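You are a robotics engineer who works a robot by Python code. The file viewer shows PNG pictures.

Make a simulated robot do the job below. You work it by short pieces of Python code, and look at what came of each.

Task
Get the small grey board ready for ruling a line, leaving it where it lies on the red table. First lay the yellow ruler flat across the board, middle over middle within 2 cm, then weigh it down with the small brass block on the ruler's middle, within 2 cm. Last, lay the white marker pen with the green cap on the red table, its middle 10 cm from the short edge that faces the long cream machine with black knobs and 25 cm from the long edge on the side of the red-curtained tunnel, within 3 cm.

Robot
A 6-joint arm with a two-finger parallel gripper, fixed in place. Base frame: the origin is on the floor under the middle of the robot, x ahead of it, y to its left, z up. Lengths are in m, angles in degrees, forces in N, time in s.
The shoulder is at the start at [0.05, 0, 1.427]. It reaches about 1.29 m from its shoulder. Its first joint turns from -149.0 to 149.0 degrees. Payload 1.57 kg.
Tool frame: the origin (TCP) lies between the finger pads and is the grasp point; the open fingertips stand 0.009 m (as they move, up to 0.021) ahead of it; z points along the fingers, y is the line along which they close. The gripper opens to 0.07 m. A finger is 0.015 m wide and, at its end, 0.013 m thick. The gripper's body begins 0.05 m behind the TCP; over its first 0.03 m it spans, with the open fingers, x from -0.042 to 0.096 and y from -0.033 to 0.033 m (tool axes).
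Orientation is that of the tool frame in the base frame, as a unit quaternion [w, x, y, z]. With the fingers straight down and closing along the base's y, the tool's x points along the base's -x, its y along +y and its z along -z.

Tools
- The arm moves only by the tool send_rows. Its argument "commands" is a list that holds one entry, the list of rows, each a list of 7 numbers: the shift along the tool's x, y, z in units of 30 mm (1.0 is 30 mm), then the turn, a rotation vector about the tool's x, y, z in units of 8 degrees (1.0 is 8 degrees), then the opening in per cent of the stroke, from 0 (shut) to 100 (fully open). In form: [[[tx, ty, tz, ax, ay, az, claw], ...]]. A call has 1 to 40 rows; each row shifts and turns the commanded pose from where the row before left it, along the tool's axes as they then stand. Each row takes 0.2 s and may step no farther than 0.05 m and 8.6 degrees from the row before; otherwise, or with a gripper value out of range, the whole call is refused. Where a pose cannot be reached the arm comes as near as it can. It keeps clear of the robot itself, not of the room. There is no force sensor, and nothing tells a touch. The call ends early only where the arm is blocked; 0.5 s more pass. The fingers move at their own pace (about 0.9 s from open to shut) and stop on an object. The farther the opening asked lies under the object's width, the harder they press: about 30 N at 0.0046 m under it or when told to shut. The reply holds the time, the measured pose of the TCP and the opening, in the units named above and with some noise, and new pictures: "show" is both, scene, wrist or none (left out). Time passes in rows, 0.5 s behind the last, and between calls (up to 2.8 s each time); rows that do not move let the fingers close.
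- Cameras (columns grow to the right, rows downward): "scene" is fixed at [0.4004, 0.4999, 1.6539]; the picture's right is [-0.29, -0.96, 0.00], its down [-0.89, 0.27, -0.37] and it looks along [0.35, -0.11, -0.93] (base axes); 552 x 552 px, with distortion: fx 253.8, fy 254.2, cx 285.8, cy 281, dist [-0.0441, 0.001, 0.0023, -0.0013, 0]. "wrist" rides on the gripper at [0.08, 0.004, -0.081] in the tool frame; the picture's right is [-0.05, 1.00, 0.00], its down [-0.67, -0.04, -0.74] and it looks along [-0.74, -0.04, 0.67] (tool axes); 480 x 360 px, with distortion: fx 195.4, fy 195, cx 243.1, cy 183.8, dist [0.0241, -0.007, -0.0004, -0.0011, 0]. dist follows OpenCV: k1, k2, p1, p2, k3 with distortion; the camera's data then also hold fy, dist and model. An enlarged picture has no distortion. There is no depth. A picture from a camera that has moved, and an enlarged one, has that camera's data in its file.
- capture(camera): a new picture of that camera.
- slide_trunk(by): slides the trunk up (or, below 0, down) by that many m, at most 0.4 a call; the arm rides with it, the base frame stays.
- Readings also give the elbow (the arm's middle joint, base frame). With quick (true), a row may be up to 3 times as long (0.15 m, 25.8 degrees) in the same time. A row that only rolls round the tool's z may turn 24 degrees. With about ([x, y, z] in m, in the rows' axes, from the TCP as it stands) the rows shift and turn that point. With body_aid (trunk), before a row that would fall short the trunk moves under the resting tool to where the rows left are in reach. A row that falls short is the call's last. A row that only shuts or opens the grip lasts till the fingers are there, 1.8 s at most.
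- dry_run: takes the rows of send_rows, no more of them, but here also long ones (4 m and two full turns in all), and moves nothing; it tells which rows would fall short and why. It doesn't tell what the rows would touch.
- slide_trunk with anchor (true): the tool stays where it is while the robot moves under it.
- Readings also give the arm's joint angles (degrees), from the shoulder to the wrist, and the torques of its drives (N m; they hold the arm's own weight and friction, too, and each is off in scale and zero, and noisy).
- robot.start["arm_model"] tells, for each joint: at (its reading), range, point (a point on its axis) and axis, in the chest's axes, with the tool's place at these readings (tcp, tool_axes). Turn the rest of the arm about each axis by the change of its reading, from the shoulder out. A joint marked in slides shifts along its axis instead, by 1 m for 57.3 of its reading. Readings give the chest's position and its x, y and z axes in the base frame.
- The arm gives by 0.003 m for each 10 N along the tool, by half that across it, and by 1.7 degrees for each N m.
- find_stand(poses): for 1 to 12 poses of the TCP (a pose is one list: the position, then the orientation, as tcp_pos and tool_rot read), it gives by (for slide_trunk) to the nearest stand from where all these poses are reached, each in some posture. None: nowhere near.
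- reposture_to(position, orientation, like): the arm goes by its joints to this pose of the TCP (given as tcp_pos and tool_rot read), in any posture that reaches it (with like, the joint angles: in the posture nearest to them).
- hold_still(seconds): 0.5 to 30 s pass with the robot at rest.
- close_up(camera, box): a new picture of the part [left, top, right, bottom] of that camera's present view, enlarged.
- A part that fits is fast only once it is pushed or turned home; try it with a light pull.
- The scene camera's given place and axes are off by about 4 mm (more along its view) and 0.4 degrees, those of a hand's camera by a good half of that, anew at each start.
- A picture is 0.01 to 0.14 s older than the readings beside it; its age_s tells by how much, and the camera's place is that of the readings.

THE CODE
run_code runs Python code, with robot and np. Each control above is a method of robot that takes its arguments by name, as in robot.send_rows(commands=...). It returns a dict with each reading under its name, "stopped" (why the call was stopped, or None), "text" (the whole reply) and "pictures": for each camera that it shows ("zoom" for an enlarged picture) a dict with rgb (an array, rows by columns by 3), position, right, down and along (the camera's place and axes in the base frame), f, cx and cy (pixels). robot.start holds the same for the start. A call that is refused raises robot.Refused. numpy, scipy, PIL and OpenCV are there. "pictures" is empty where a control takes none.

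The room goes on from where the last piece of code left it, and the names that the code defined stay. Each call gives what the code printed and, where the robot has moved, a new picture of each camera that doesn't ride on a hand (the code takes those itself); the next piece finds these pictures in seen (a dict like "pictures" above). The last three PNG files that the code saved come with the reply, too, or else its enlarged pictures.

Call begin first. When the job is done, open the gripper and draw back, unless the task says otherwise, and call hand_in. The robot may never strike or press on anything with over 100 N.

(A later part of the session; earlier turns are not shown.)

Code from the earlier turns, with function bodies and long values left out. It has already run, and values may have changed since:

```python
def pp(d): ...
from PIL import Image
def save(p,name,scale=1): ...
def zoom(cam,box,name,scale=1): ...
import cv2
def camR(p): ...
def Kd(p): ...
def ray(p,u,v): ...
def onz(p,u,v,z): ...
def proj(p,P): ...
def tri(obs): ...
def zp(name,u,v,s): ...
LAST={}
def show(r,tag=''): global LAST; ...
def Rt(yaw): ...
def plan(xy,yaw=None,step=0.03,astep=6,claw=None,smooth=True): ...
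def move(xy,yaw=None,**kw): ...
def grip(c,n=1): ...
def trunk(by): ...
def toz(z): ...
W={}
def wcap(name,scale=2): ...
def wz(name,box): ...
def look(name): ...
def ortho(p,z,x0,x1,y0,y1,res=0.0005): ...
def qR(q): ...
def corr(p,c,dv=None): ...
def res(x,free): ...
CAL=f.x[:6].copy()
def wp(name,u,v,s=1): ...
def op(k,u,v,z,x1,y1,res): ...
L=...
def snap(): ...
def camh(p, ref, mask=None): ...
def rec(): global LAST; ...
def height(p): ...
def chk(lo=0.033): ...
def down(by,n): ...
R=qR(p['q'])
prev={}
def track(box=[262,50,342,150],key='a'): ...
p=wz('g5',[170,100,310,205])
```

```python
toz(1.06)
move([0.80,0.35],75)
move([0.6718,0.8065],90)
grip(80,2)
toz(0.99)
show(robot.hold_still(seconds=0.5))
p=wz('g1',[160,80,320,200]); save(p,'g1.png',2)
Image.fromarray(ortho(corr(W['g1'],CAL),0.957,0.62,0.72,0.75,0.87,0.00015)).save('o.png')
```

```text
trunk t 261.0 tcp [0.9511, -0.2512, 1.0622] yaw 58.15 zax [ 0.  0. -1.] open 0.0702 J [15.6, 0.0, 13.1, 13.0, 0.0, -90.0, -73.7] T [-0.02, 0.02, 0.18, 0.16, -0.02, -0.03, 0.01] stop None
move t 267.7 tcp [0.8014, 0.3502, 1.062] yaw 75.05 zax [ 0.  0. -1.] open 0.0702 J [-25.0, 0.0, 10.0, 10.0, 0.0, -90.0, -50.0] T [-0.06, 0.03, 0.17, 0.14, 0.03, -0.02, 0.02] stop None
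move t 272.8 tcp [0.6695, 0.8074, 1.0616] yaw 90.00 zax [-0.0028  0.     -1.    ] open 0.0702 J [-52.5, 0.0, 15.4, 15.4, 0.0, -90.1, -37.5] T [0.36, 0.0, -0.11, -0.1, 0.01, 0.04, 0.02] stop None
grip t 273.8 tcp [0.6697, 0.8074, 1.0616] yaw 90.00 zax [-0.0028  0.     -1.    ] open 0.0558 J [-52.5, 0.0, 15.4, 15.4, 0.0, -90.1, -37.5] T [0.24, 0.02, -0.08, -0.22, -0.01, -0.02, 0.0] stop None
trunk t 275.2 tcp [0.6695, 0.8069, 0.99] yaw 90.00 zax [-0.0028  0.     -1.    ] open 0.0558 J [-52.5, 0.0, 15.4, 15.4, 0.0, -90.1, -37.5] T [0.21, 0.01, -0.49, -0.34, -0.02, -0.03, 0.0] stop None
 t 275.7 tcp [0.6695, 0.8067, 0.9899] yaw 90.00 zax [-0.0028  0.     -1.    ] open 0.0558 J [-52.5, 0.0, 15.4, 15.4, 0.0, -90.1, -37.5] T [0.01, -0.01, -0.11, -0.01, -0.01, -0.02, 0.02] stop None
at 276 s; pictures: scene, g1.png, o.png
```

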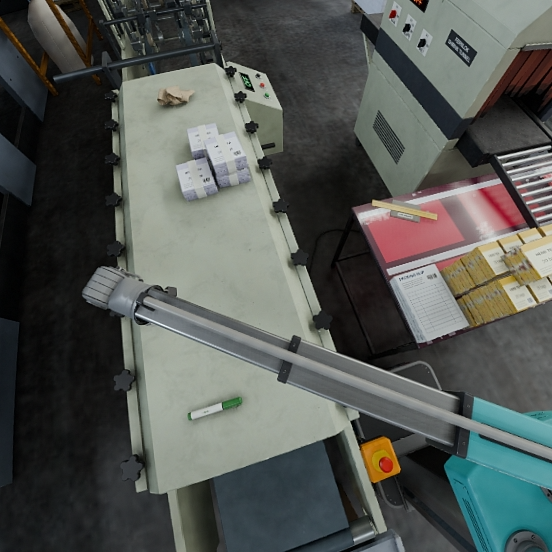

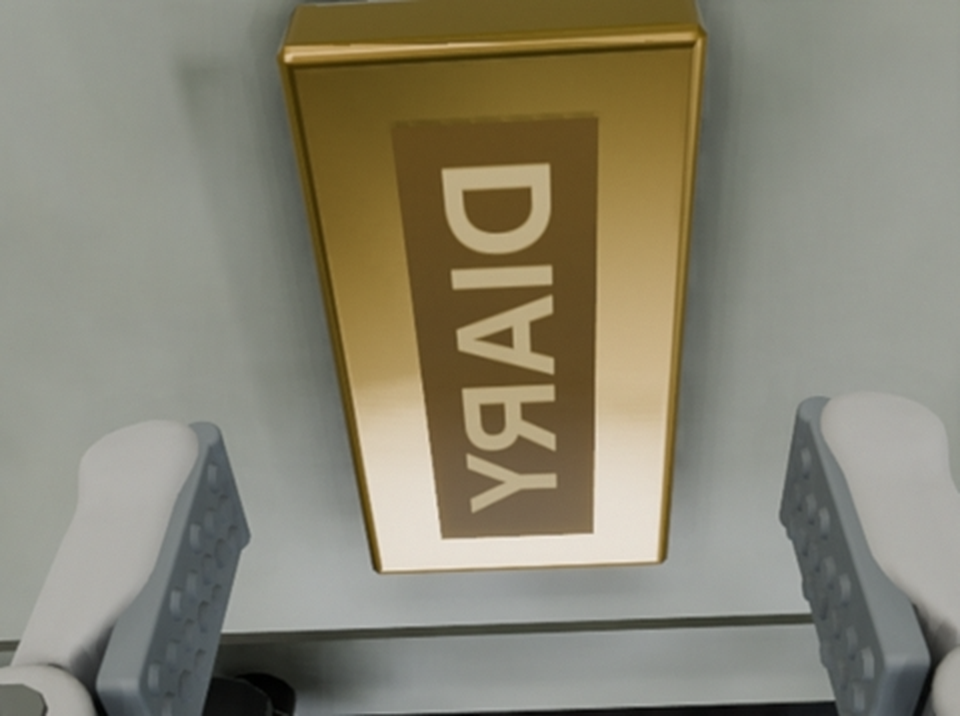

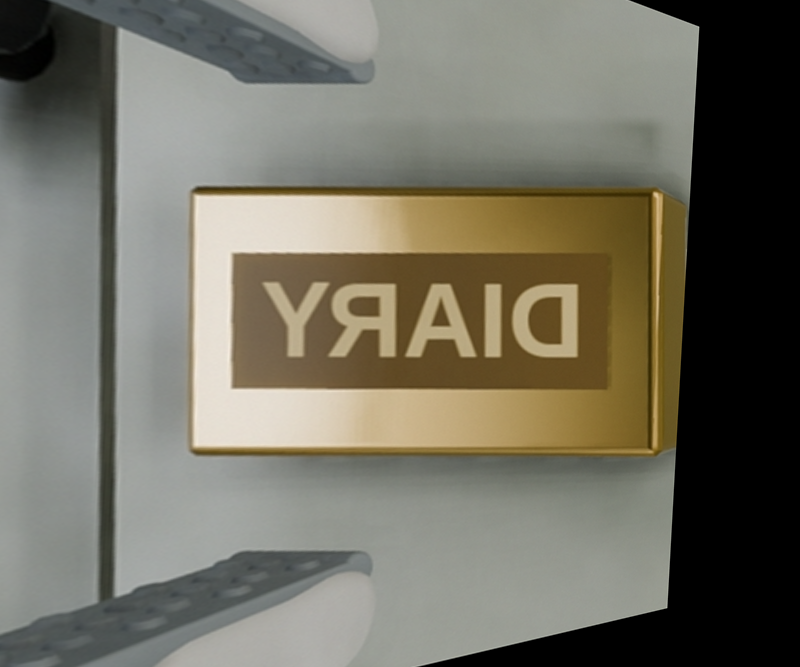

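```python
toz(0.970); toz(0.9658); rec()
grip(65,1); grip(0,3); rec()
ZB=LAST['tcp_pos'][2]
p=wz('g4',[160,80,320,200]); save(p,'g4.png',2)
trunk(0.008); rec()
show(robot.hold_still(seconds=4)); rec()
move([0.68,0.76],88,step=0.015); rec()
p=wz('g5',[160,80,320,200]); save(p,'g5.png',2)
```

```text
trunk t 276.6 tcp [0.6712, 0.8067, 0.9694] yaw 90.00 zax [-0.0028  0.     -1.    ] open 0.0558 J [-52.5, 0.0, 15.4, 15.4, 0.0, -90.1, -37.5] T [0.05, 0.03, 0.08, 0.22, -0.01, -0.01, 0.01] stop None
trunk t 277.2 tcp [0.6706, 0.8072, 0.966] yaw 90.00 zax [-0.0028  0.     -1.    ] open 0.0558 J [-52.5, 0.0, 15.4, 15.4, 0.0, -90.1, -37.5] T [0.09, 0.0, -0.22, -0.18, -0.01, -0.02, 0.01] stop None
tcp [0.6705, 0.8071, 0.9664] chest 1.1522 d 0.1858 open 0.0558 T [-0.01, -0.02, 0.01] shift (np.float64(-6.65), np.float64(10.350000000000001))
grip t 278.3 tcp [0.6705, 0.8071, 0.9664] yaw 90.00 zax [-0.0028  0.     -1.    ] open 0.0457 J [-52.5, 0.0, 15.4, 15.4, 0.0, -90.1, -37.5] T [0.01, -0.01, 0.07, 0.31, -0.01, -0.02, 0.02] stop None
grip t 279.5 tcp [0.6706, 0.8072, 0.9665] yaw 90.00 zax [-0.0028  0.     -1.    ] open 0.0401 J [-52.5, 0.0, 15.4, 15.4, 0.0, -90.1, -37.5] T [0.2, -0.02, 0.71, 0.75, -0.04, 0.05, 0.01] stop None
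tcp [0.6706, 0.8072, 0.9665] chest 1.1522 d 0.1857 open 0.0401 T [0.04, 0.11, 0.01] shift (np.float64(-1.4499999999999993), np.float64(-0.75))
trunk t 280.9 tcp [0.6714, 0.8071, 0.9741] yaw 90.00 zax [-0.0028  0.     -1.    ] open 0.0401 J [-52.4, 0.0, 15.4, 15.4, 0.0, -90.1, -37.5] T [0.25, 0.02, 0.12, 0.25, 0.06, -0.07, -0.02] stop None
tcp [0.6714, 0.8071, 0.9741] chest 1.161 d 0.1869 open 0.0401 T [-0.03, -0.02, 0.01] shift (np.float64(0.14999999999999858), np.float64(-0.05000000000000071))
 t 285.4 tcp [0.6714, 0.8071, 0.9741] yaw 90.00 zax [-0.0028  0.     -1.    ] open 0.0401 J [-52.4, 0.0, 15.4, 15.4, 0.0, -90.1, -37.5] T [0.04, 0.02, 0.0, 0.06, -0.01, -0.02, 0.01] stop None
tcp [0.6714, 0.8071, 0.9741] chest 1.161 d 0.1869 open 0.0401 T [0.0, -0.04, 0.01] shift (np.float64(0.05000000000000071), np.float64(-0.15000000000000036))
move t 287.3 tcp [0.6794, 0.7611, 0.9754] yaw 88.54 zax [-0.0029 -0.0028 -1.    ] open 0.0401 J [-50.4, 0.0, 14.5, 14.5, 0.0, -90.2, -38.0] T [-0.57, 0.03, 0.22, 0.25, -0.1, -0.08, 0.03] stop None
tcp [0.6793, 0.7615, 0.9752] chest 1.1615 d 0.1863 open 0.0401 T [-0.01, -0.02, 0.01] shift (np.float64(-0.14999999999999858), np.float64(-0.15000000000000036))
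at 288 s; pictures: scene, g4.png, g5.png
```

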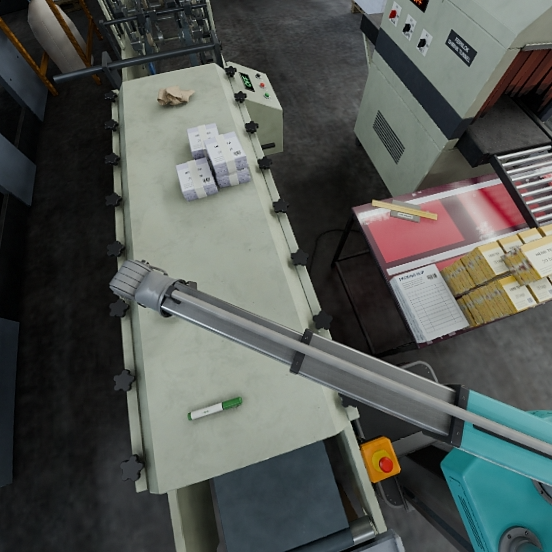

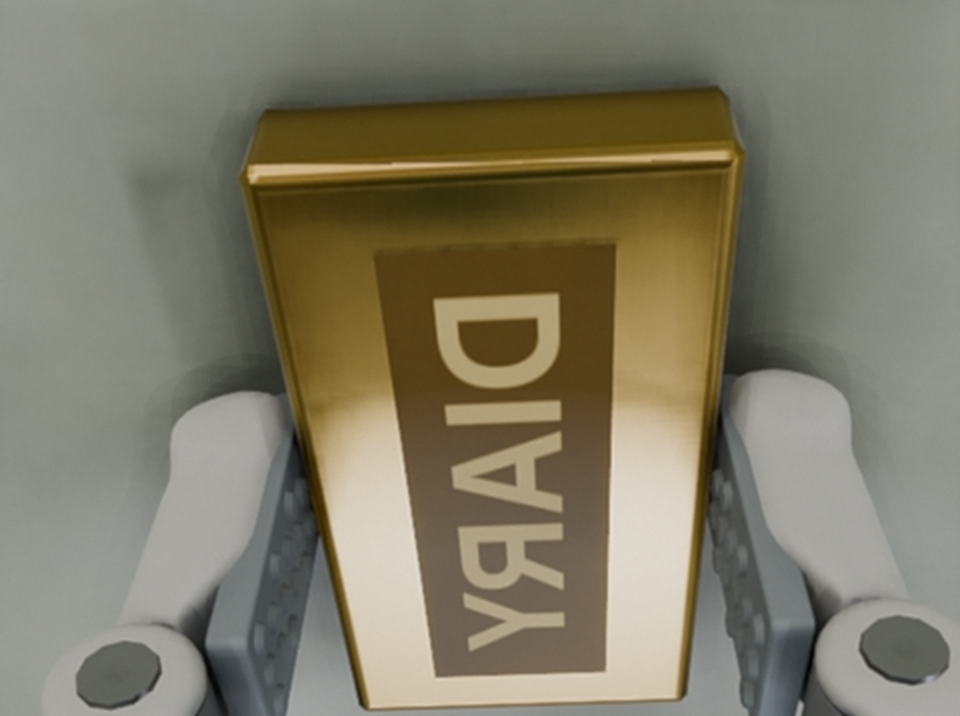

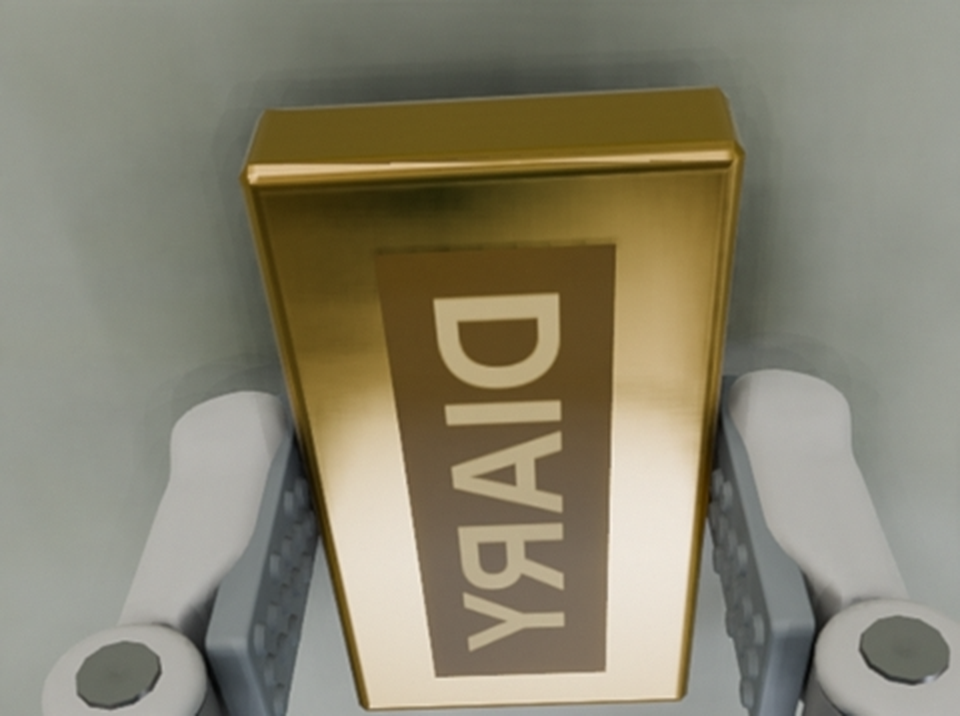

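```python
trunk(0.025); trunk(0.03); chk(0.039)
move([0.80,0.50],85,step=0.022); chk(0.039)
move([0.86,-0.12],62,step=0.026); chk(0.039)
move([0.9488,-0.2520],58.1,step=0.02); chk(0.039)
for i in range(4): trunk(-0.05)
print(LAST['tcp_pos'])
assert LAST['tcp_pos'][1]>-0.254
down(0.015,4); down(0.02,3)
chk(0.039)
wcap('c2'); zoom('scene',[380,180,552,352],'z5',1.6)
```

```text
trunk t 288.7 tcp [0.679, 0.7606, 1.001] yaw 88.54 zax [-0.0015 -0.0042 -1.    ] open 0.0401 J [-50.4, 0.0, 14.5, 14.5, 0.0, -90.2, -38.0] T [0.3, 0.07, -0.47, -0.26, -0.02, -0.03, 0.0] stop None
trunk t 289.7 tcp [0.6777, 0.7594, 1.0291] yaw 88.54 zax [-0.0029 -0.0028 -1.    ] open 0.0401 J [-50.4, 0.0, 14.5, 14.5, 0.0, -90.2, -38.1] T [-0.46, 0.03, -0.04, 0.24, -0.03, -0.05, 0.02] stop None
tcp [0.6782, 0.7608, 1.029] chest 1.2159 d 0.1869 open 0.0401 T [-0.01, -0.02, 0.0] shift (np.float64(0.25), np.float64(-0.05000000000000071))
move t 294.6 tcp [0.8008, 0.5003, 1.0292] yaw 85.54 zax [ 0.  0. -1.] open 0.0401 J [-33.8, 0.0, 12.1, 12.1, -0.1, -89.9, -51.7] T [0.13, 0.03, -0.36, -0.01, -0.05, -0.05, 0.0] stop None
tcp [0.8006, 0.5004, 1.0293] chest 1.2159 d 0.1866 open 0.0401 T [-0.02, -0.01, 0.02] shift (np.float64(-0.25), np.float64(-0.15000000000000036))
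move t 302.5 tcp [0.8628, -0.1187, 1.0298] yaw 62.52 zax [ 0.0007  0.0027 -1.    ] open 0.0401 J [8.3, 0.0, 9.8, 9.7, 0.2, -89.9, -70.7] T [-0.05, -0.02, 0.23, -0.18, -0.07, 0.02, 0.02] stop None
tcp [0.8628, -0.1186, 1.0298] chest 1.2159 d 0.1861 open 0.0401 T [-0.02, -0.02, 0.02] shift (np.float64(-0.14999999999999858), np.float64(-0.15000000000000036))
move t 305.7 tcp [0.9519, -0.2502, 1.0302] yaw 58.57 zax [-0.0017 -0.001  -1.    ] open 0.0401 J [15.5, 0.0, 13.1, 13.0, 0.0, -90.1, -74.1] T [0.06, -0.02, -0.58, -0.44, -0.02, 0.04, -0.01] stop None
tcp [0.9518, -0.25, 1.0302] chest 1.2162 d 0.1860 open 0.0401 T [-0.04, -0.02, 0.02] shift (np.float64(0.05000000000000071), np.float64(-0.15000000000000036))
trunk t 307.4 tcp [0.9513, -0.2483, 0.981] yaw 58.41 zax [-0.0017 -0.001  -1.    ] open 0.0401 J [15.5, 0.0, 13.1, 13.0, -0.1, -90.1, -74.0] T [-0.02, -0.04, -0.08, -0.03, -0.02, 0.05, 0.01] stop None
trunk t 308.6 tcp [0.952, -0.2491, 0.93] yaw 58.41 zax [-0.0017 -0.001  -1.    ] open 0.0401 J [15.5, 0.0, 13.1, 13.0, -0.1, -90.1, -74.0] T [0.24, 0.01, -0.1, -0.03, -0.02, 0.02, 0.0] stop None
trunk t 309.7 tcp [0.9509, -0.2502, 0.8794] yaw 58.41 zax [-0.0017 -0.001  -1.    ] open 0.0401 J [15.5, 0.0, 13.1, 13.0, -0.1, -90.1, -74.0] T [-0.26, 0.03, -0.2, -0.08, -0.02, 0.05, 0.01] stop None
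trunk t 310.7 tcp [0.9519, -0.2493, 0.8282] yaw 58.41 zax [-0.0017 -0.001  -1.    ] open 0.0401 J [15.5, 0.0, 13.1, 13.0, 0.0, -90.1, -74.0] T [-0.18, -0.01, -0.32, -0.07, -0.02, -0.12, 0.01] stop None
[0.9519, -0.2493, 0.8282]
[0.9516, -0.2507, 0.8148] d 0.1865 0.0401 [-0.13, 0.01, -0.13, -0.04, -0.06, 0.02, 0.02] None
[0.9513, -0.2497, 0.8009] d 0.1857 0.0401 [0.58, 0.02, -0.1, 0.02, -0.02, 0.02, 0.0] None
[0.9522, -0.2502, 0.7856] d 0.1863 0.0401 [-0.11, 0.0, -0.16, 0.19, -0.03, 0.0, 0.01] None
[0.9508, -0.2503, 0.7686] d 0.1870 0.0401 [-0.27, 0.03, 0.07, 0.17, -0.04, -0.03, 0.01] None
[0.9506, -0.2494, 0.749] d 0.1875 0.0401 [-0.05, 0.02, -0.18, 0.19, -0.02, -0.01, 0.01] None
[0.9512, -0.2509, 0.7298] d 0.1864 0.0401 [0.15, 0.01, -0.25, -0.07, -0.02, 0.02, 0.01] None
[0.95, -0.2497, 0.7082] d 0.1872 0.0401 [-0.19, -0.01, -0.12, 0.28, -0.03, 0.0, 0.01] None
tcp [0.9508, -0.2496, 0.7094] chest 0.8949 d 0.1855 open 0.0401 T [-0.03, -0.01, 0.01] shift (np.float64(0.05000000000000071), np.float64(-0.05000000000000071))
at 317 s; pictures: scene, c2.png, z5.png
```

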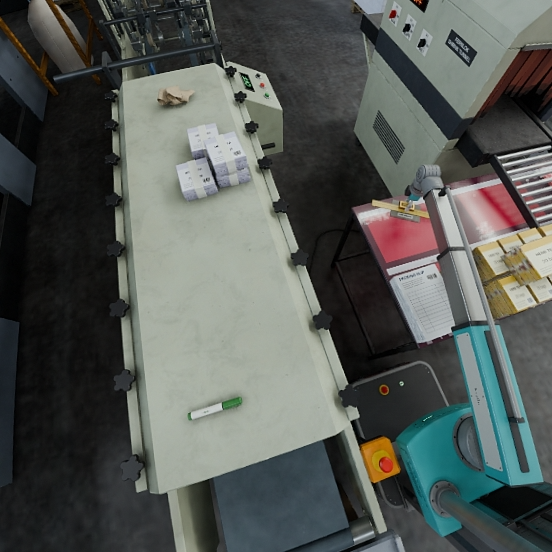

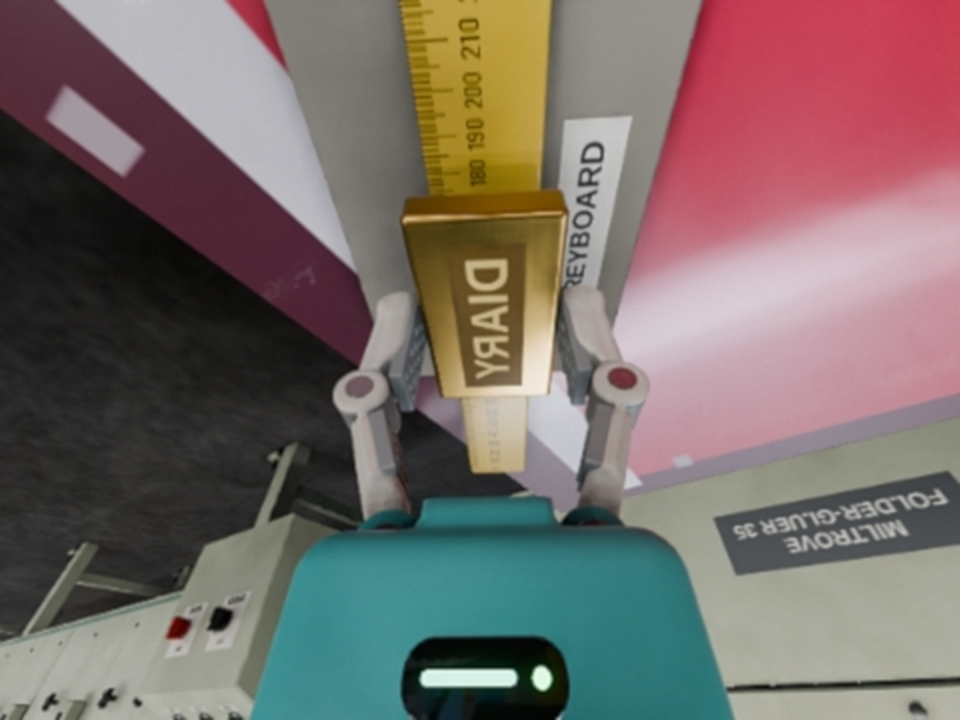

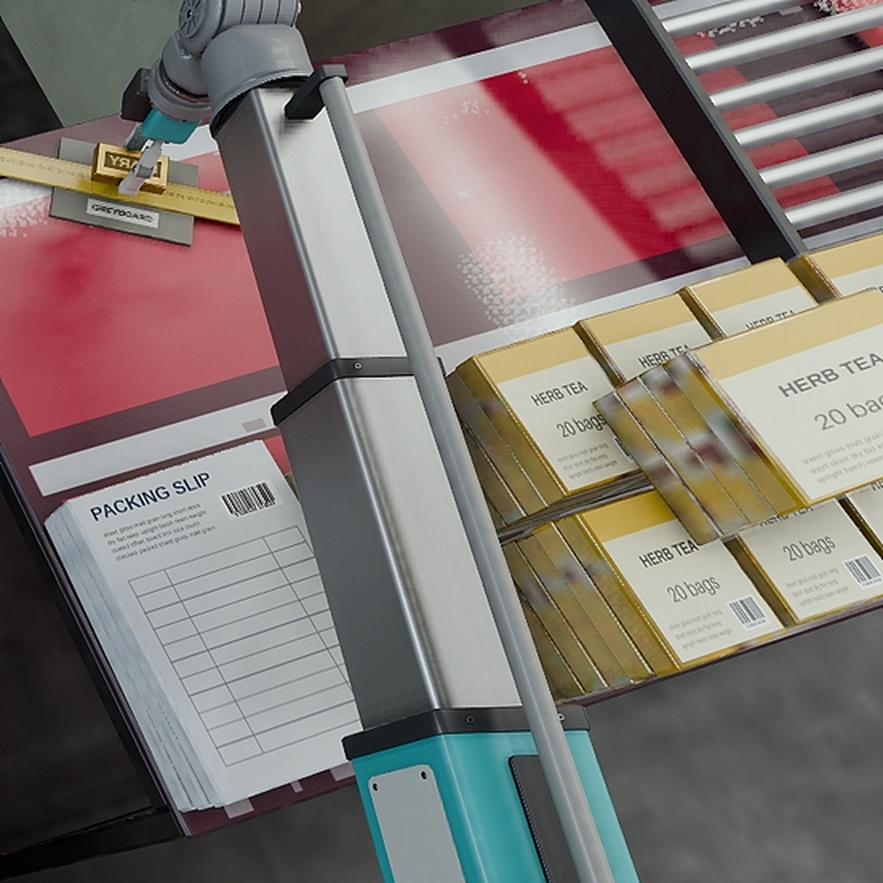

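```python
prev.clear()
toz(0.695); track()
for i in range(5):
    robot.slide_trunk(by=-0.0018); p=track()
    T=LAST['joint torques']
    if abs(T[5]+0.01)>0.07 or abs(T[2])>0.7 or LAST['tcp_pos'][2]<0.6872: break
p=wz('g5',[160,80,320,200]); save(p,'g5.png',2)
zoom('scene',[380,185,432,237],'z6',1.6)
```

```text
trunk t 317.9 tcp [0.9518, -0.2511, 0.6947] yaw 58.41 zax [-0.0017 -0.001  -1.    ] open 0.0401 J [15.5, 0.0, 13.1, 13.0, 0.0, -90.1, -74.1] T [0.29, 0.0, 0.1, 0.28, 0.01, -0.01, -0.03] stop None
tcp [0.9517, -0.2502, 0.6953] chest 0.8829 d 0.1876 open 0.0401 T [-0.14, 0.0, 0.0, 0.08, -0.02, -0.01, 0.01] shift None
tcp [0.9504, -0.2508, 0.6928] chest 0.8798 d 0.1870 open 0.0401 T [0.09, 0.03, -0.32, 0.11, -0.02, -0.01, 0.01] shift (5.8, -3.1)
tcp [0.9512, -0.2518, 0.6914] chest 0.8787 d 0.1873 open 0.0401 T [0.02, 0.0, -0.08, -0.21, -0.03, -0.01, 0.01] shift (4.5, 5.0)
tcp [0.9514, -0.2517, 0.6894] chest 0.876 d 0.1866 open 0.0401 T [0.01, 0.02, -0.17, 0.02, -0.03, -0.01, 0.02] shift (4.2, 3.8)
tcp [0.9505, -0.2506, 0.6884] chest 0.8753 d 0.1869 open 0.0401 T [-0.02, 0.01, -0.63, -0.93, 0.01, -0.2, 0.01] shift (3.5, 2.5)
at 323 s; pictures: scene, g5.png, z6.png
```

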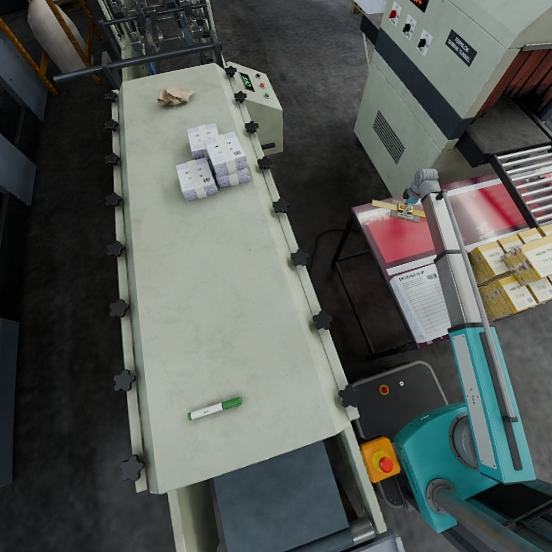

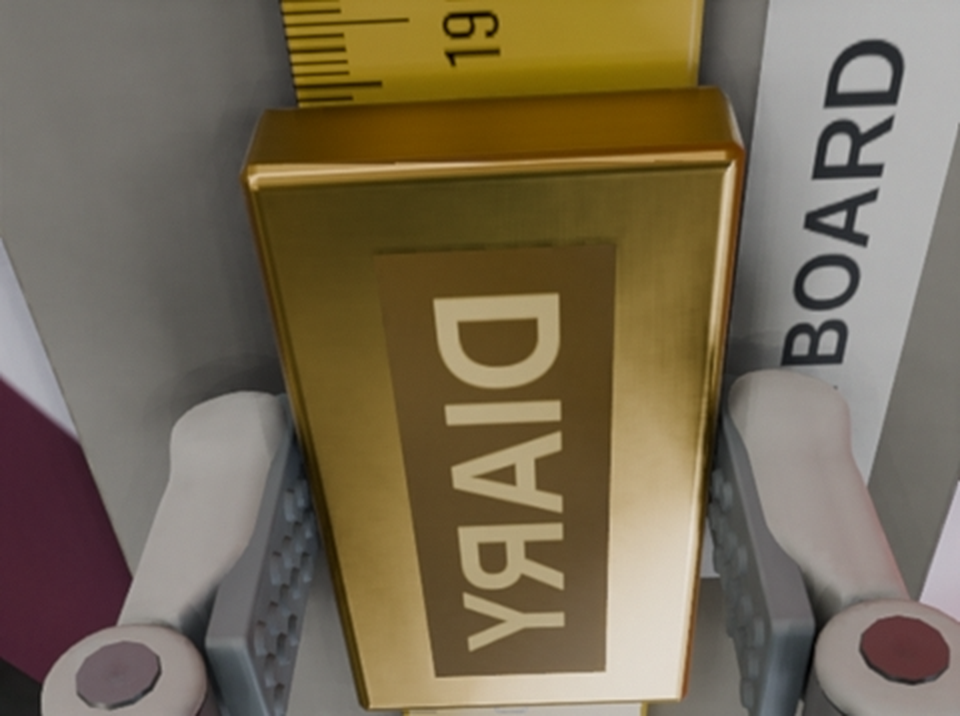

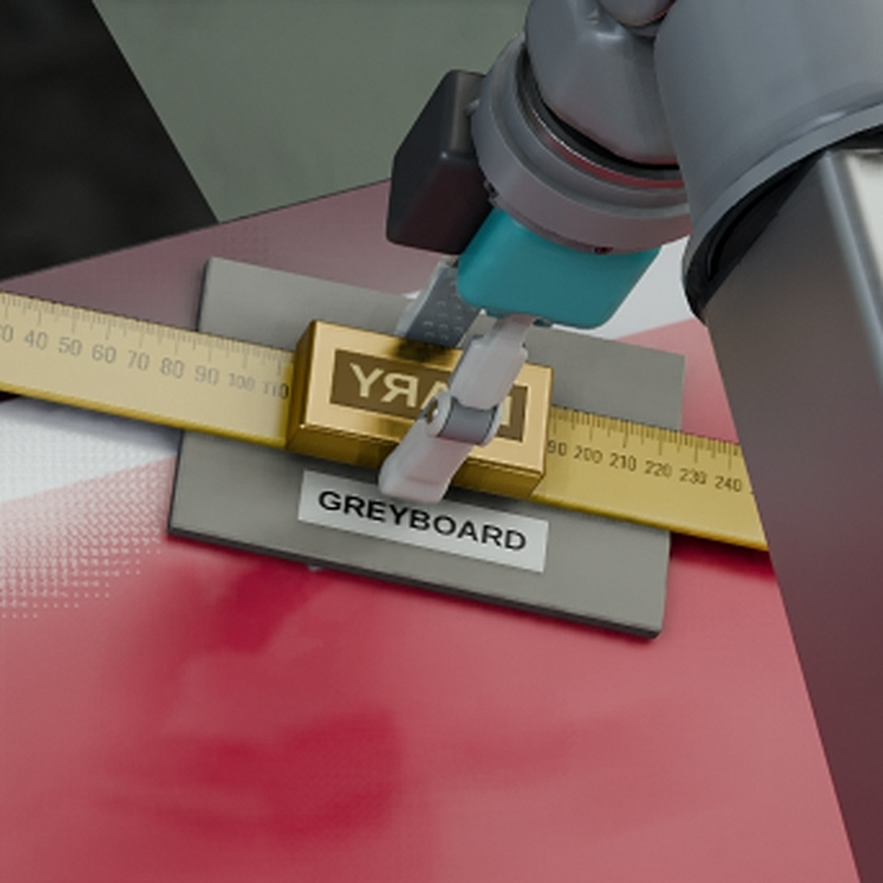

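```python
grip(75,2); grip(100,1)
trunk(0.03); trunk(0.05); look('e0')
toz(0.90)
move([0.80,-0.08],0); look('e1')
move([0.80,-0.12],90); look('e2')
move([0.92,-0.08],45); look('e3')
ims=[]
for k in ['e1','e2','e3']:
    im=ortho(corr(W[k],CAL),0.664,0.68,1.08,-0.32,0.04,0.0007).copy(); ims.append(im)
Image.fromarray(np.hstack(ims)).save('o.png')
zoom('scene',[360,170,452,262],'z6',1.6)
```

```text
grip t 323.5 tcp [0.9506, -0.2505, 0.6871] yaw 58.41 zax [-0.0017 -0.001  -1.    ] open 0.0526 J [15.5, 0.0, 13.1, 13.0, -0.1, -90.1, -74.1] T [-0.11, -0.02, 0.02, 0.3, -0.02, 0.02, 0.01] stop None
grip t 324.3 tcp [0.9506, -0.2506, 0.6871] yaw 58.41 zax [-0.0017 -0.001  -1.    ] open 0.0697 J [15.5, 0.0, 13.1, 13.0, -0.1, -90.1, -74.1] T [0.07, 0.04, 0.23, -0.09, -0.03, -0.01, 0.01] stop None
trunk t 325.2 tcp [0.951, -0.2502, 0.7188] yaw 58.41 zax [-0.0017 -0.001  -1.    ] open 0.0697 J [15.5, 0.0, 13.1, 13.0, -0.1, -90.1, -74.1] T [-0.09, 0.04, 0.12, 0.28, -0.02, 0.02, 0.01] stop None
trunk t 326.4 tcp [0.9521, -0.2493, 0.7677] yaw 58.41 zax [-0.0017 -0.001  -1.    ] open 0.0697 J [15.5, 0.0, 13.1, 13.0, -0.1, -90.1, -74.0] T [-0.08, 0.01, 0.16, -0.07, -0.03, -0.01, 0.01] stop None
e0 t 326.9 tcp [0.9521, -0.2494, 0.7677] yaw 58.41 zax [-0.0017 -0.001  -1.    ] open 0.0697 J [15.5, 0.0, 13.1, 13.0, -0.1, -90.1, -74.0] T [0.07, 0.01, 0.15, -0.21, -0.03, -0.01, 0.01] stop None
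trunk t 328.9 tcp [0.9514, -0.2502, 0.8991] yaw 58.41 zax [-0.0017 -0.001  -1.    ] open 0.0697 J [15.5, 0.0, 13.1, 13.0, 0.0, -90.1, -74.0] T [0.18, 0.0, 0.19, 0.1, -0.02, -0.02, 0.01] stop None
move t 332.3 tcp [0.8011, -0.079, 0.8995] yaw 0.11 zax [ 0.002  0.004 -1.   ] open 0.0697 J [6.1, 0.0, 7.9, 7.9, 0.2, -89.9, -6.3] T [0.34, -0.01, 0.21, 0.27, 0.1, 0.01, 0.0] stop None
e1 t 332.8 tcp [0.8012, -0.079, 0.8995] yaw 0.11 zax [ 0.002  0.004 -1.   ] open 0.0697 J [6.1, 0.0, 7.9, 7.9, 0.2, -89.9, -6.3] T [0.22, 0.04, 0.04, 0.29, 0.0, -0.05, 0.0] stop None
move t 337.6 tcp [0.8016, -0.1187, 0.9] yaw 90.00 zax [ 0. -0. -1.] open 0.0697 J [9.0, 0.0, 8.0, 8.0, 0.0, -90.0, -99.0] T [-0.55, 0.01, 0.2, 0.26, -0.02, -0.05, 0.0] stop None
e2 t 338.1 tcp [0.8017, -0.1185, 0.9] yaw 90.16 zax [ 0. -0. -1.] open 0.0697 J [9.0, 0.0, 8.0, 8.0, 0.0, -90.0, -99.0] T [-0.22, 0.01, 0.01, 0.1, -0.02, 0.01, 0.03] stop None
move t 340.9 tcp [0.9217, -0.0782, 0.9008] yaw 45.18 zax [ 0.  0. -1.] open 0.0697 J [5.1, 0.0, 11.3, 11.3, 0.0, -90.0, -50.4] T [-0.49, 0.02, 0.14, 0.14, -0.02, 0.0, 0.04] stop None
e3 t 341.4 tcp [0.9217, -0.0781, 0.9008] yaw 45.28 zax [ 0.0008 -0.0018 -1.    ] open 0.0697 J [5.1, 0.0, 11.3, 11.3, 0.0, -90.0, -50.5] T [0.2, 0.01, -0.13, -0.03, -0.02, -0.01, 0.0] stop None
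at 341 s; pictures: scene, o.png, z6.png
```

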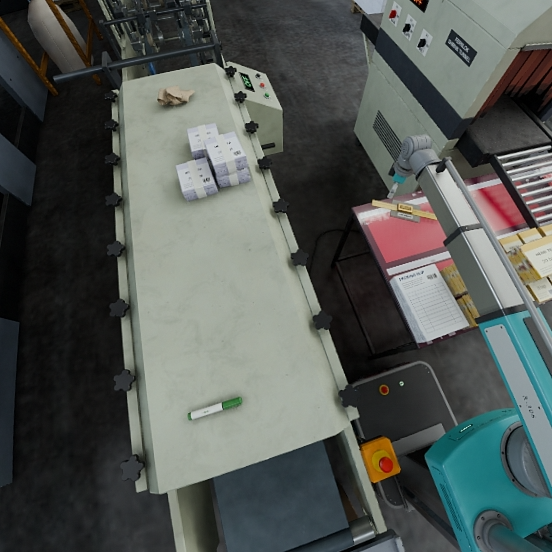

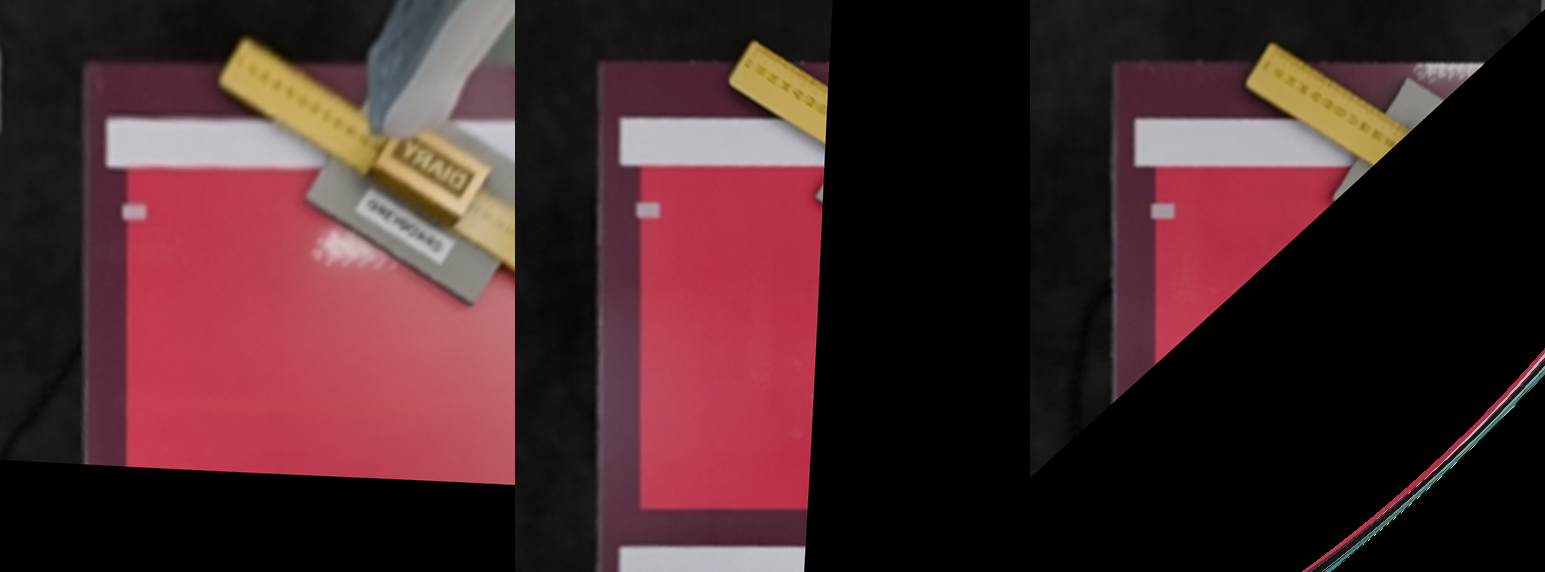

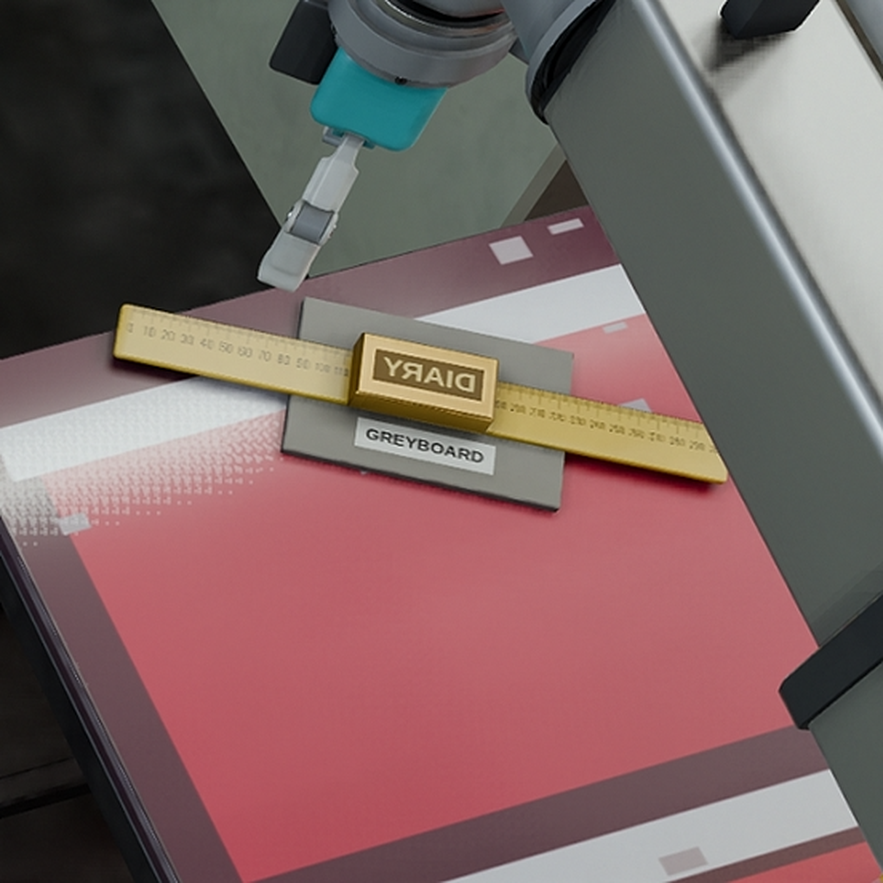

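```python
toz(1.06)
move([0.70,0.35],75)
move([0.386,0.697],90)
grip(55,2)
toz(0.995)
show(robot.hold_still(seconds=0.5))
wcap('q1')
Image.fromarray(ortho(corr(W['q1'],CAL),0.956,0.34,0.44,0.60,0.79,0.0002)).save('o.png')
```

```text
trunk t 343.6 tcp [0.9213, -0.077, 1.0601] yaw 45.28 zax [ 0.0008 -0.0018 -1.    ] open 0.0697 J [5.1, 0.0, 11.3, 11.3, 0.0, -90.0, -50.4] T [-0.13, 0.05, 0.31, 0.33, -0.01, 0.01, 0.02] stop None
move t 348.9 tcp [0.699, 0.3519, 1.0589] yaw 75.05 zax [ 0.0009 -0.0044 -1.    ] open 0.0697 J [-28.5, 0.0, 7.4, 7.4, -0.2, -90.1, -46.6] T [-0.12, 0.01, 0.17, 0.3, 0.04, -0.01, 0.03] stop None
move t 354.0 tcp [0.3846, 0.6964, 1.0589] yaw 90.32 zax [ 0.0028 -0.0028 -1.    ] open 0.0697 J [-64.4, 0.0, 8.4, 8.4, -0.2, -90.1, -25.9] T [0.08, 0.02, -0.24, -0.19, 0.03, 0.02, 0.03] stop None
grip t 355.0 tcp [0.3847, 0.6964, 1.0589] yaw 90.32 zax [ 0.0028 -0.0028 -1.    ] open 0.039 J [-64.4, 0.0, 8.4, 8.4, -0.2, -90.1, -25.9] T [0.01, -0.02, -0.26, 0.04, -0.01, -0.02, 0.01] stop None
trunk t 356.3 tcp [0.3841, 0.6978, 0.9953] yaw 90.32 zax [ 0.0028 -0.0028 -1.    ] open 0.039 J [-64.4, 0.0, 8.4, 8.4, -0.2, -90.1, -25.9] T [-0.01, 0.01, -0.04, 0.02, -0.01, -0.01, 0.01] stop None
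 t 356.9 tcp [0.3841, 0.6978, 0.9948] yaw 90.32 zax [ 0.0028 -0.0028 -1.    ] open 0.039 J [-64.4, 0.0, 8.4, 8.4, -0.2, -90.1, -25.9] T [0.03, 0.02, -0.07, 0.18, -0.01, -0.02, 0.01] stop None
at 357 s; pictures: scene, q1.png, o.png
```

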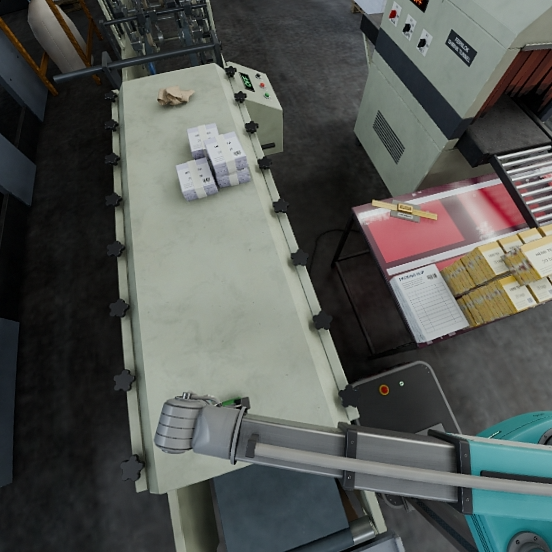

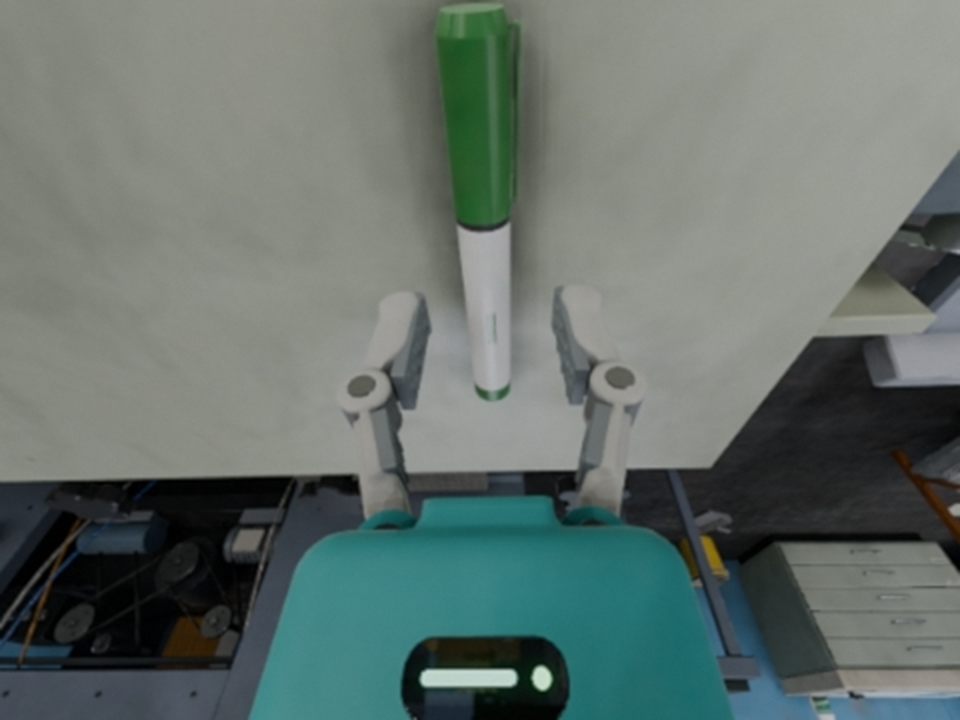

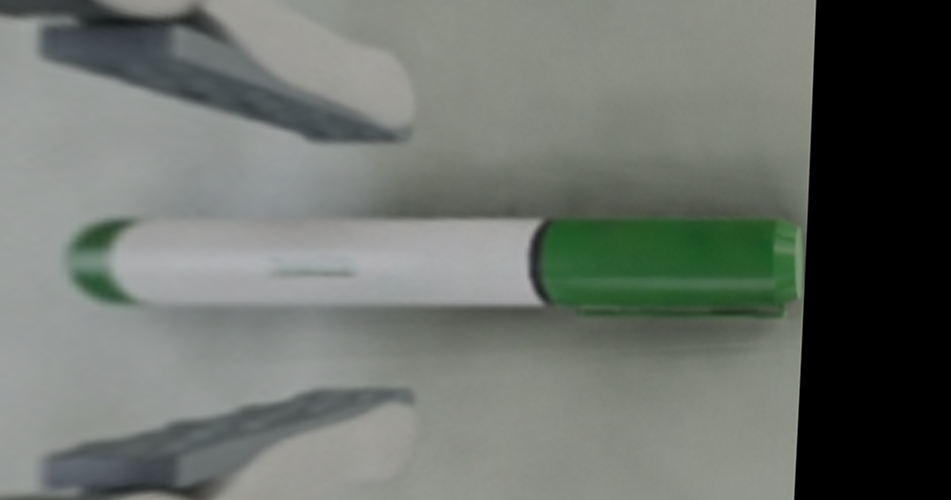

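```python
toz(0.973); toz(0.968); rec()
grip(30,1); grip(0,3); rec()
ZP=LAST['tcp_pos'][2]
wcap('q2')
trunk(0.01); rec()
show(robot.hold_still(seconds=3)); rec()
move([0.43,0.66],89,step=0.015); rec()
wcap('q3')
```

```text
trunk t 357.8 tcp [0.3836, 0.6963, 0.9731] yaw 90.32 zax [ 0.0028 -0.0028 -1.    ] open 0.039 J [-64.4, 0.0, 8.4, 8.4, -0.2, -90.1, -25.9] T [-0.21, 0.03, -0.25, 0.26, 0.0, -0.02, 0.02] stop None
trunk t 358.4 tcp [0.3843, 0.6965, 0.9682] yaw 90.32 zax [ 0.0028 -0.0028 -1.    ] open 0.039 J [-64.4, 0.0, 8.4, 8.4, -0.2, -90.1, -25.9] T [-0.07, 0.01, -0.13, -0.18, -0.01, -0.02, 0.01] stop None
tcp [0.3844, 0.6964, 0.9684] chest 1.1543 d 0.1859 open 0.039 T [-0.01, -0.01, 0.0] shift (np.float64(-12.95), np.float64(-10.35))
grip t 359.7 tcp [0.3843, 0.6964, 0.9684] yaw 90.32 zax [ 0.0028 -0.0028 -1.    ] open 0.0206 J [-64.4, 0.0, 8.4, 8.4, -0.2, -90.1, -25.9] T [0.13, 0.05, 0.19, -0.28, -0.03, -0.02, 0.01] stop None
grip t 360.9 tcp [0.3844, 0.6965, 0.9684] yaw 90.32 zax [ 0.0028 -0.0028 -1.    ] open 0.0165 J [-64.4, 0.0, 8.4, 8.4, -0.2, -90.1, -25.9] T [0.17, 0.0, -0.38, -0.06, -0.01, -0.03, 0.01] stop None
tcp [0.3844, 0.6965, 0.9684] chest 1.1543 d 0.1859 open 0.0165 T [-0.03, -0.04, 0.03] shift (np.float64(-0.25), np.float64(10.350000000000001))
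trunk t 362.3 tcp [0.3848, 0.6961, 0.9772] yaw 90.32 zax [ 0.0028 -0.0028 -1.    ] open 0.0165 J [-64.4, 0.0, 8.4, 8.4, -0.2, -90.1, -25.9] T [-0.06, 0.04, 0.08, 0.19, 0.0, -0.04, 0.01] stop None
tcp [0.3847, 0.6961, 0.9772] chest 1.1644 d 0.1872 open 0.0165 T [-0.01, -0.02, 0.01] shift (np.float64(0.05000000000000071), np.float64(0.15000000000000036))
 t 365.8 tcp [0.3848, 0.6961, 0.9772] yaw 90.32 zax [ 0.0028 -0.0028 -1.    ] open 0.0165 J [-64.4, 0.0, 8.4, 8.4, -0.2, -90.1, -25.9] T [0.02, 0.02, 0.16, -0.22, -0.02, -0.02, 0.01] stop None
tcp [0.3848, 0.6961, 0.9772] chest 1.1644 d 0.1872 open 0.0165 T [-0.01, -0.03, 0.01] shift (np.float64(0.05000000000000071), np.float64(0.15000000000000036))
move t 367.8 tcp [0.4292, 0.6593, 0.98] yaw 89.35 zax [ 0.0028 -0.     -1.    ] open 0.0165 J [-60.2, 0.0, 8.0, 8.0, -0.1, -90.0, -29.2] T [-0.51, 0.05, -0.19, -0.12, -0.1, -0.01, 0.04] stop None
tcp [0.4291, 0.6595, 0.98] chest 1.1644 d 0.1844 open 0.0165 T [-0.01, -0.03, 0.01] shift (np.float64(-0.05000000000000071), np.float64(0.15000000000000036))
at 368 s; pictures: scene, q2.png, q3.png
```

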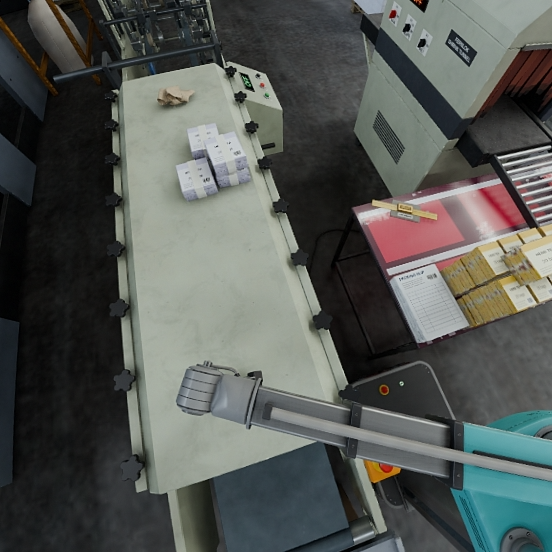

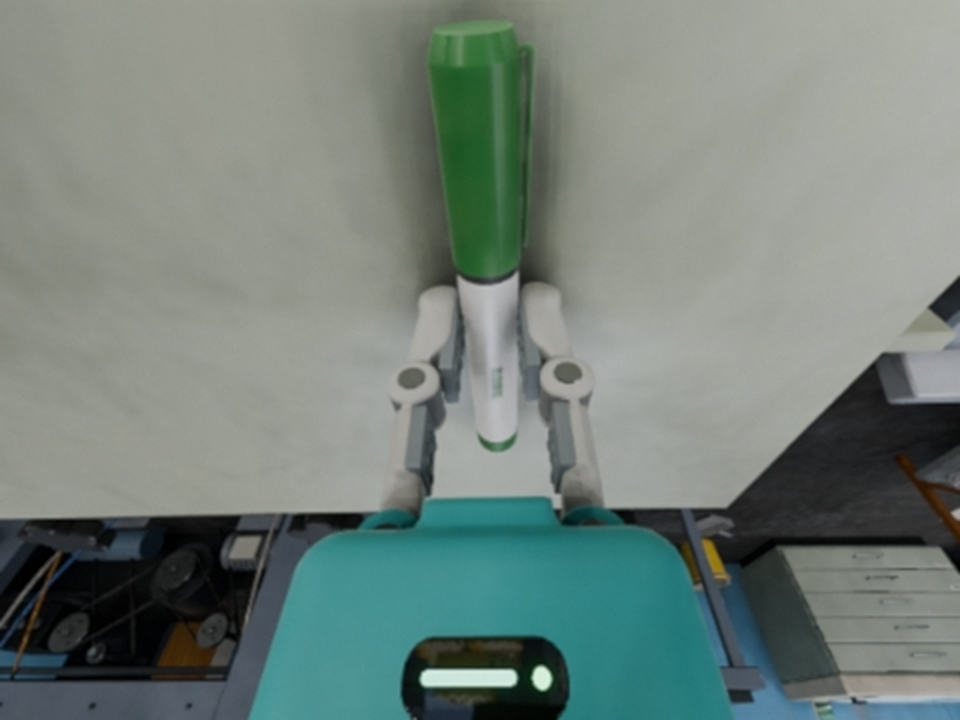

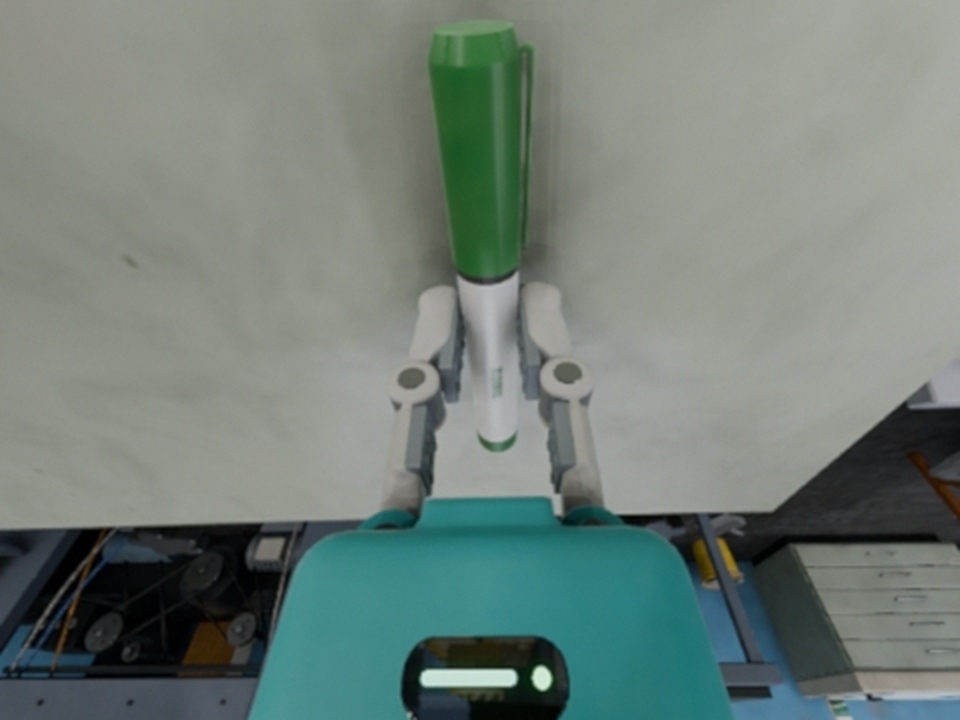

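```python
trunk(0.03); trunk(0.03); chk(0.015)
move([0.68,0.40],90,step=0.022); chk(0.015)
move([0.785,-0.1225],90,step=0.024); chk(0.015)
for i in range(4): trunk(-0.065)
down(0.025,2)
toz(0.70); chk(0.015)
wcap('q4')
```

```text
trunk t 369.3 tcp [0.4281, 0.6607, 1.0086] yaw 89.35 zax [ 0.0028 -0.     -1.    ] open 0.0165 J [-60.2, 0.0, 8.1, 8.0, -0.1, -90.0, -29.2] T [-0.2, 0.02, -0.18, -0.12, -0.01, -0.04, 0.01] stop None
trunk t 370.3 tcp [0.4291, 0.6604, 1.0377] yaw 89.35 zax [ 0.0028 -0.     -1.    ] open 0.0165 J [-60.2, 0.0, 8.0, 8.0, -0.1, -90.0, -29.2] T [-0.05, 0.0, -0.24, -0.09, -0.01, -0.02, 0.01] stop None
tcp [0.429, 0.6603, 1.0377] chest 1.2245 d 0.1868 open 0.0165 T [-0.01, -0.02, 0.0] shift (np.float64(0.14999999999999858), np.float64(0.15000000000000036))
move t 376.1 tcp [0.6794, 0.401, 1.0384] yaw 90.32 zax [-0.0028 -0.     -1.    ] open 0.0165 J [-32.5, 0.0, 7.6, 7.6, 0.1, -90.0, -57.9] T [0.18, -0.01, -0.17, -0.1, -0.04, 0.05, 0.01] stop None
tcp [0.6794, 0.4011, 1.0384] chest 1.2247 d 0.1863 open 0.0165 T [-0.01, -0.02, 0.02] shift (np.float64(0.05000000000000071), np.float64(0.25))
move t 383.6 tcp [0.7879, -0.1223, 1.0383] yaw 90.32 zax [-0.0014  0.0014 -1.    ] open 0.0165 J [9.4, 0.0, 7.7, 7.7, 0.1, -90.1, -99.7] T [-0.28, 0.05, -0.25, -0.29, -0.06, -0.02, 0.01] stop None
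tcp [0.7877, -0.122, 1.0383] chest 1.2247 d 0.1864 open 0.0165 T [-0.02, 0.0, 0.02] shift (np.float64(-0.05000000000000071), np.float64(-0.75))
trunk t 385.5 tcp [0.7868, -0.1223, 0.973] yaw 90.32 zax [-0.0014  0.0014 -1.    ] open 0.0165 J [9.4, 0.0, 7.7, 7.7, 0.0, -90.1, -99.7] T [0.12, -0.02, -0.32, 0.17, -0.04, 0.03, 0.01] stop None
trunk t 386.6 tcp [0.7874, -0.1232, 0.9074] yaw 90.32 zax [-0.0014  0.0014 -1.    ] open 0.0165 J [9.4, 0.0, 7.7, 7.7, 0.0, -90.1, -99.7] T [0.0, 0.04, -0.34, -0.11, -0.05, -0.06, 0.02] stop None
trunk t 387.8 tcp [0.7876, -0.1224, 0.8439] yaw 90.32 zax [-0.0014  0.0014 -1.    ] open 0.0165 J [9.4, 0.0, 7.7, 7.7, 0.0, -90.1, -99.7] T [0.08, 0.0, 0.03, -0.01, -0.02, 0.05, 0.01] stop None
trunk t 389.1 tcp [0.7872, -0.1217, 0.7792] yaw 90.32 zax [-0.0014  0.0014 -1.    ] open 0.0165 J [9.4, 0.0, 7.7, 7.6, 0.0, -90.1, -99.7] T [-0.08, 0.0, -0.03, 0.2, -0.02, 0.04, 0.01] stop None
[0.7865, -0.1203, 0.7526] d 0.1873 0.0165 [0.0, 0.02, 0.01, 0.11, -0.02, 0.04, 0.02] None
[0.7868, -0.1224, 0.729] d 0.1852 0.0165 [-0.06, 0.02, -0.14, -0.25, -0.03, 0.0, 0.01] None
trunk t 392.1 tcp [0.7874, -0.1222, 0.7005] yaw 90.32 zax [-0.0014  0.0014 -1.    ] open 0.0165 J [9.4, 0.0, 7.7, 7.7, 0.0, -90.1, -99.7] T [-0.01, 0.04, 0.05, -0.13, -0.02, 0.02, 0.01] stop None
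tcp [0.7874, -0.1222, 0.7005] chest 0.885 d 0.1845 open 0.0165 T [-0.01, 0.0, 0.01] shift (np.float64(0.25), np.float64(0.34999999999999964))
at 393 s; pictures: scene, q4.png
```

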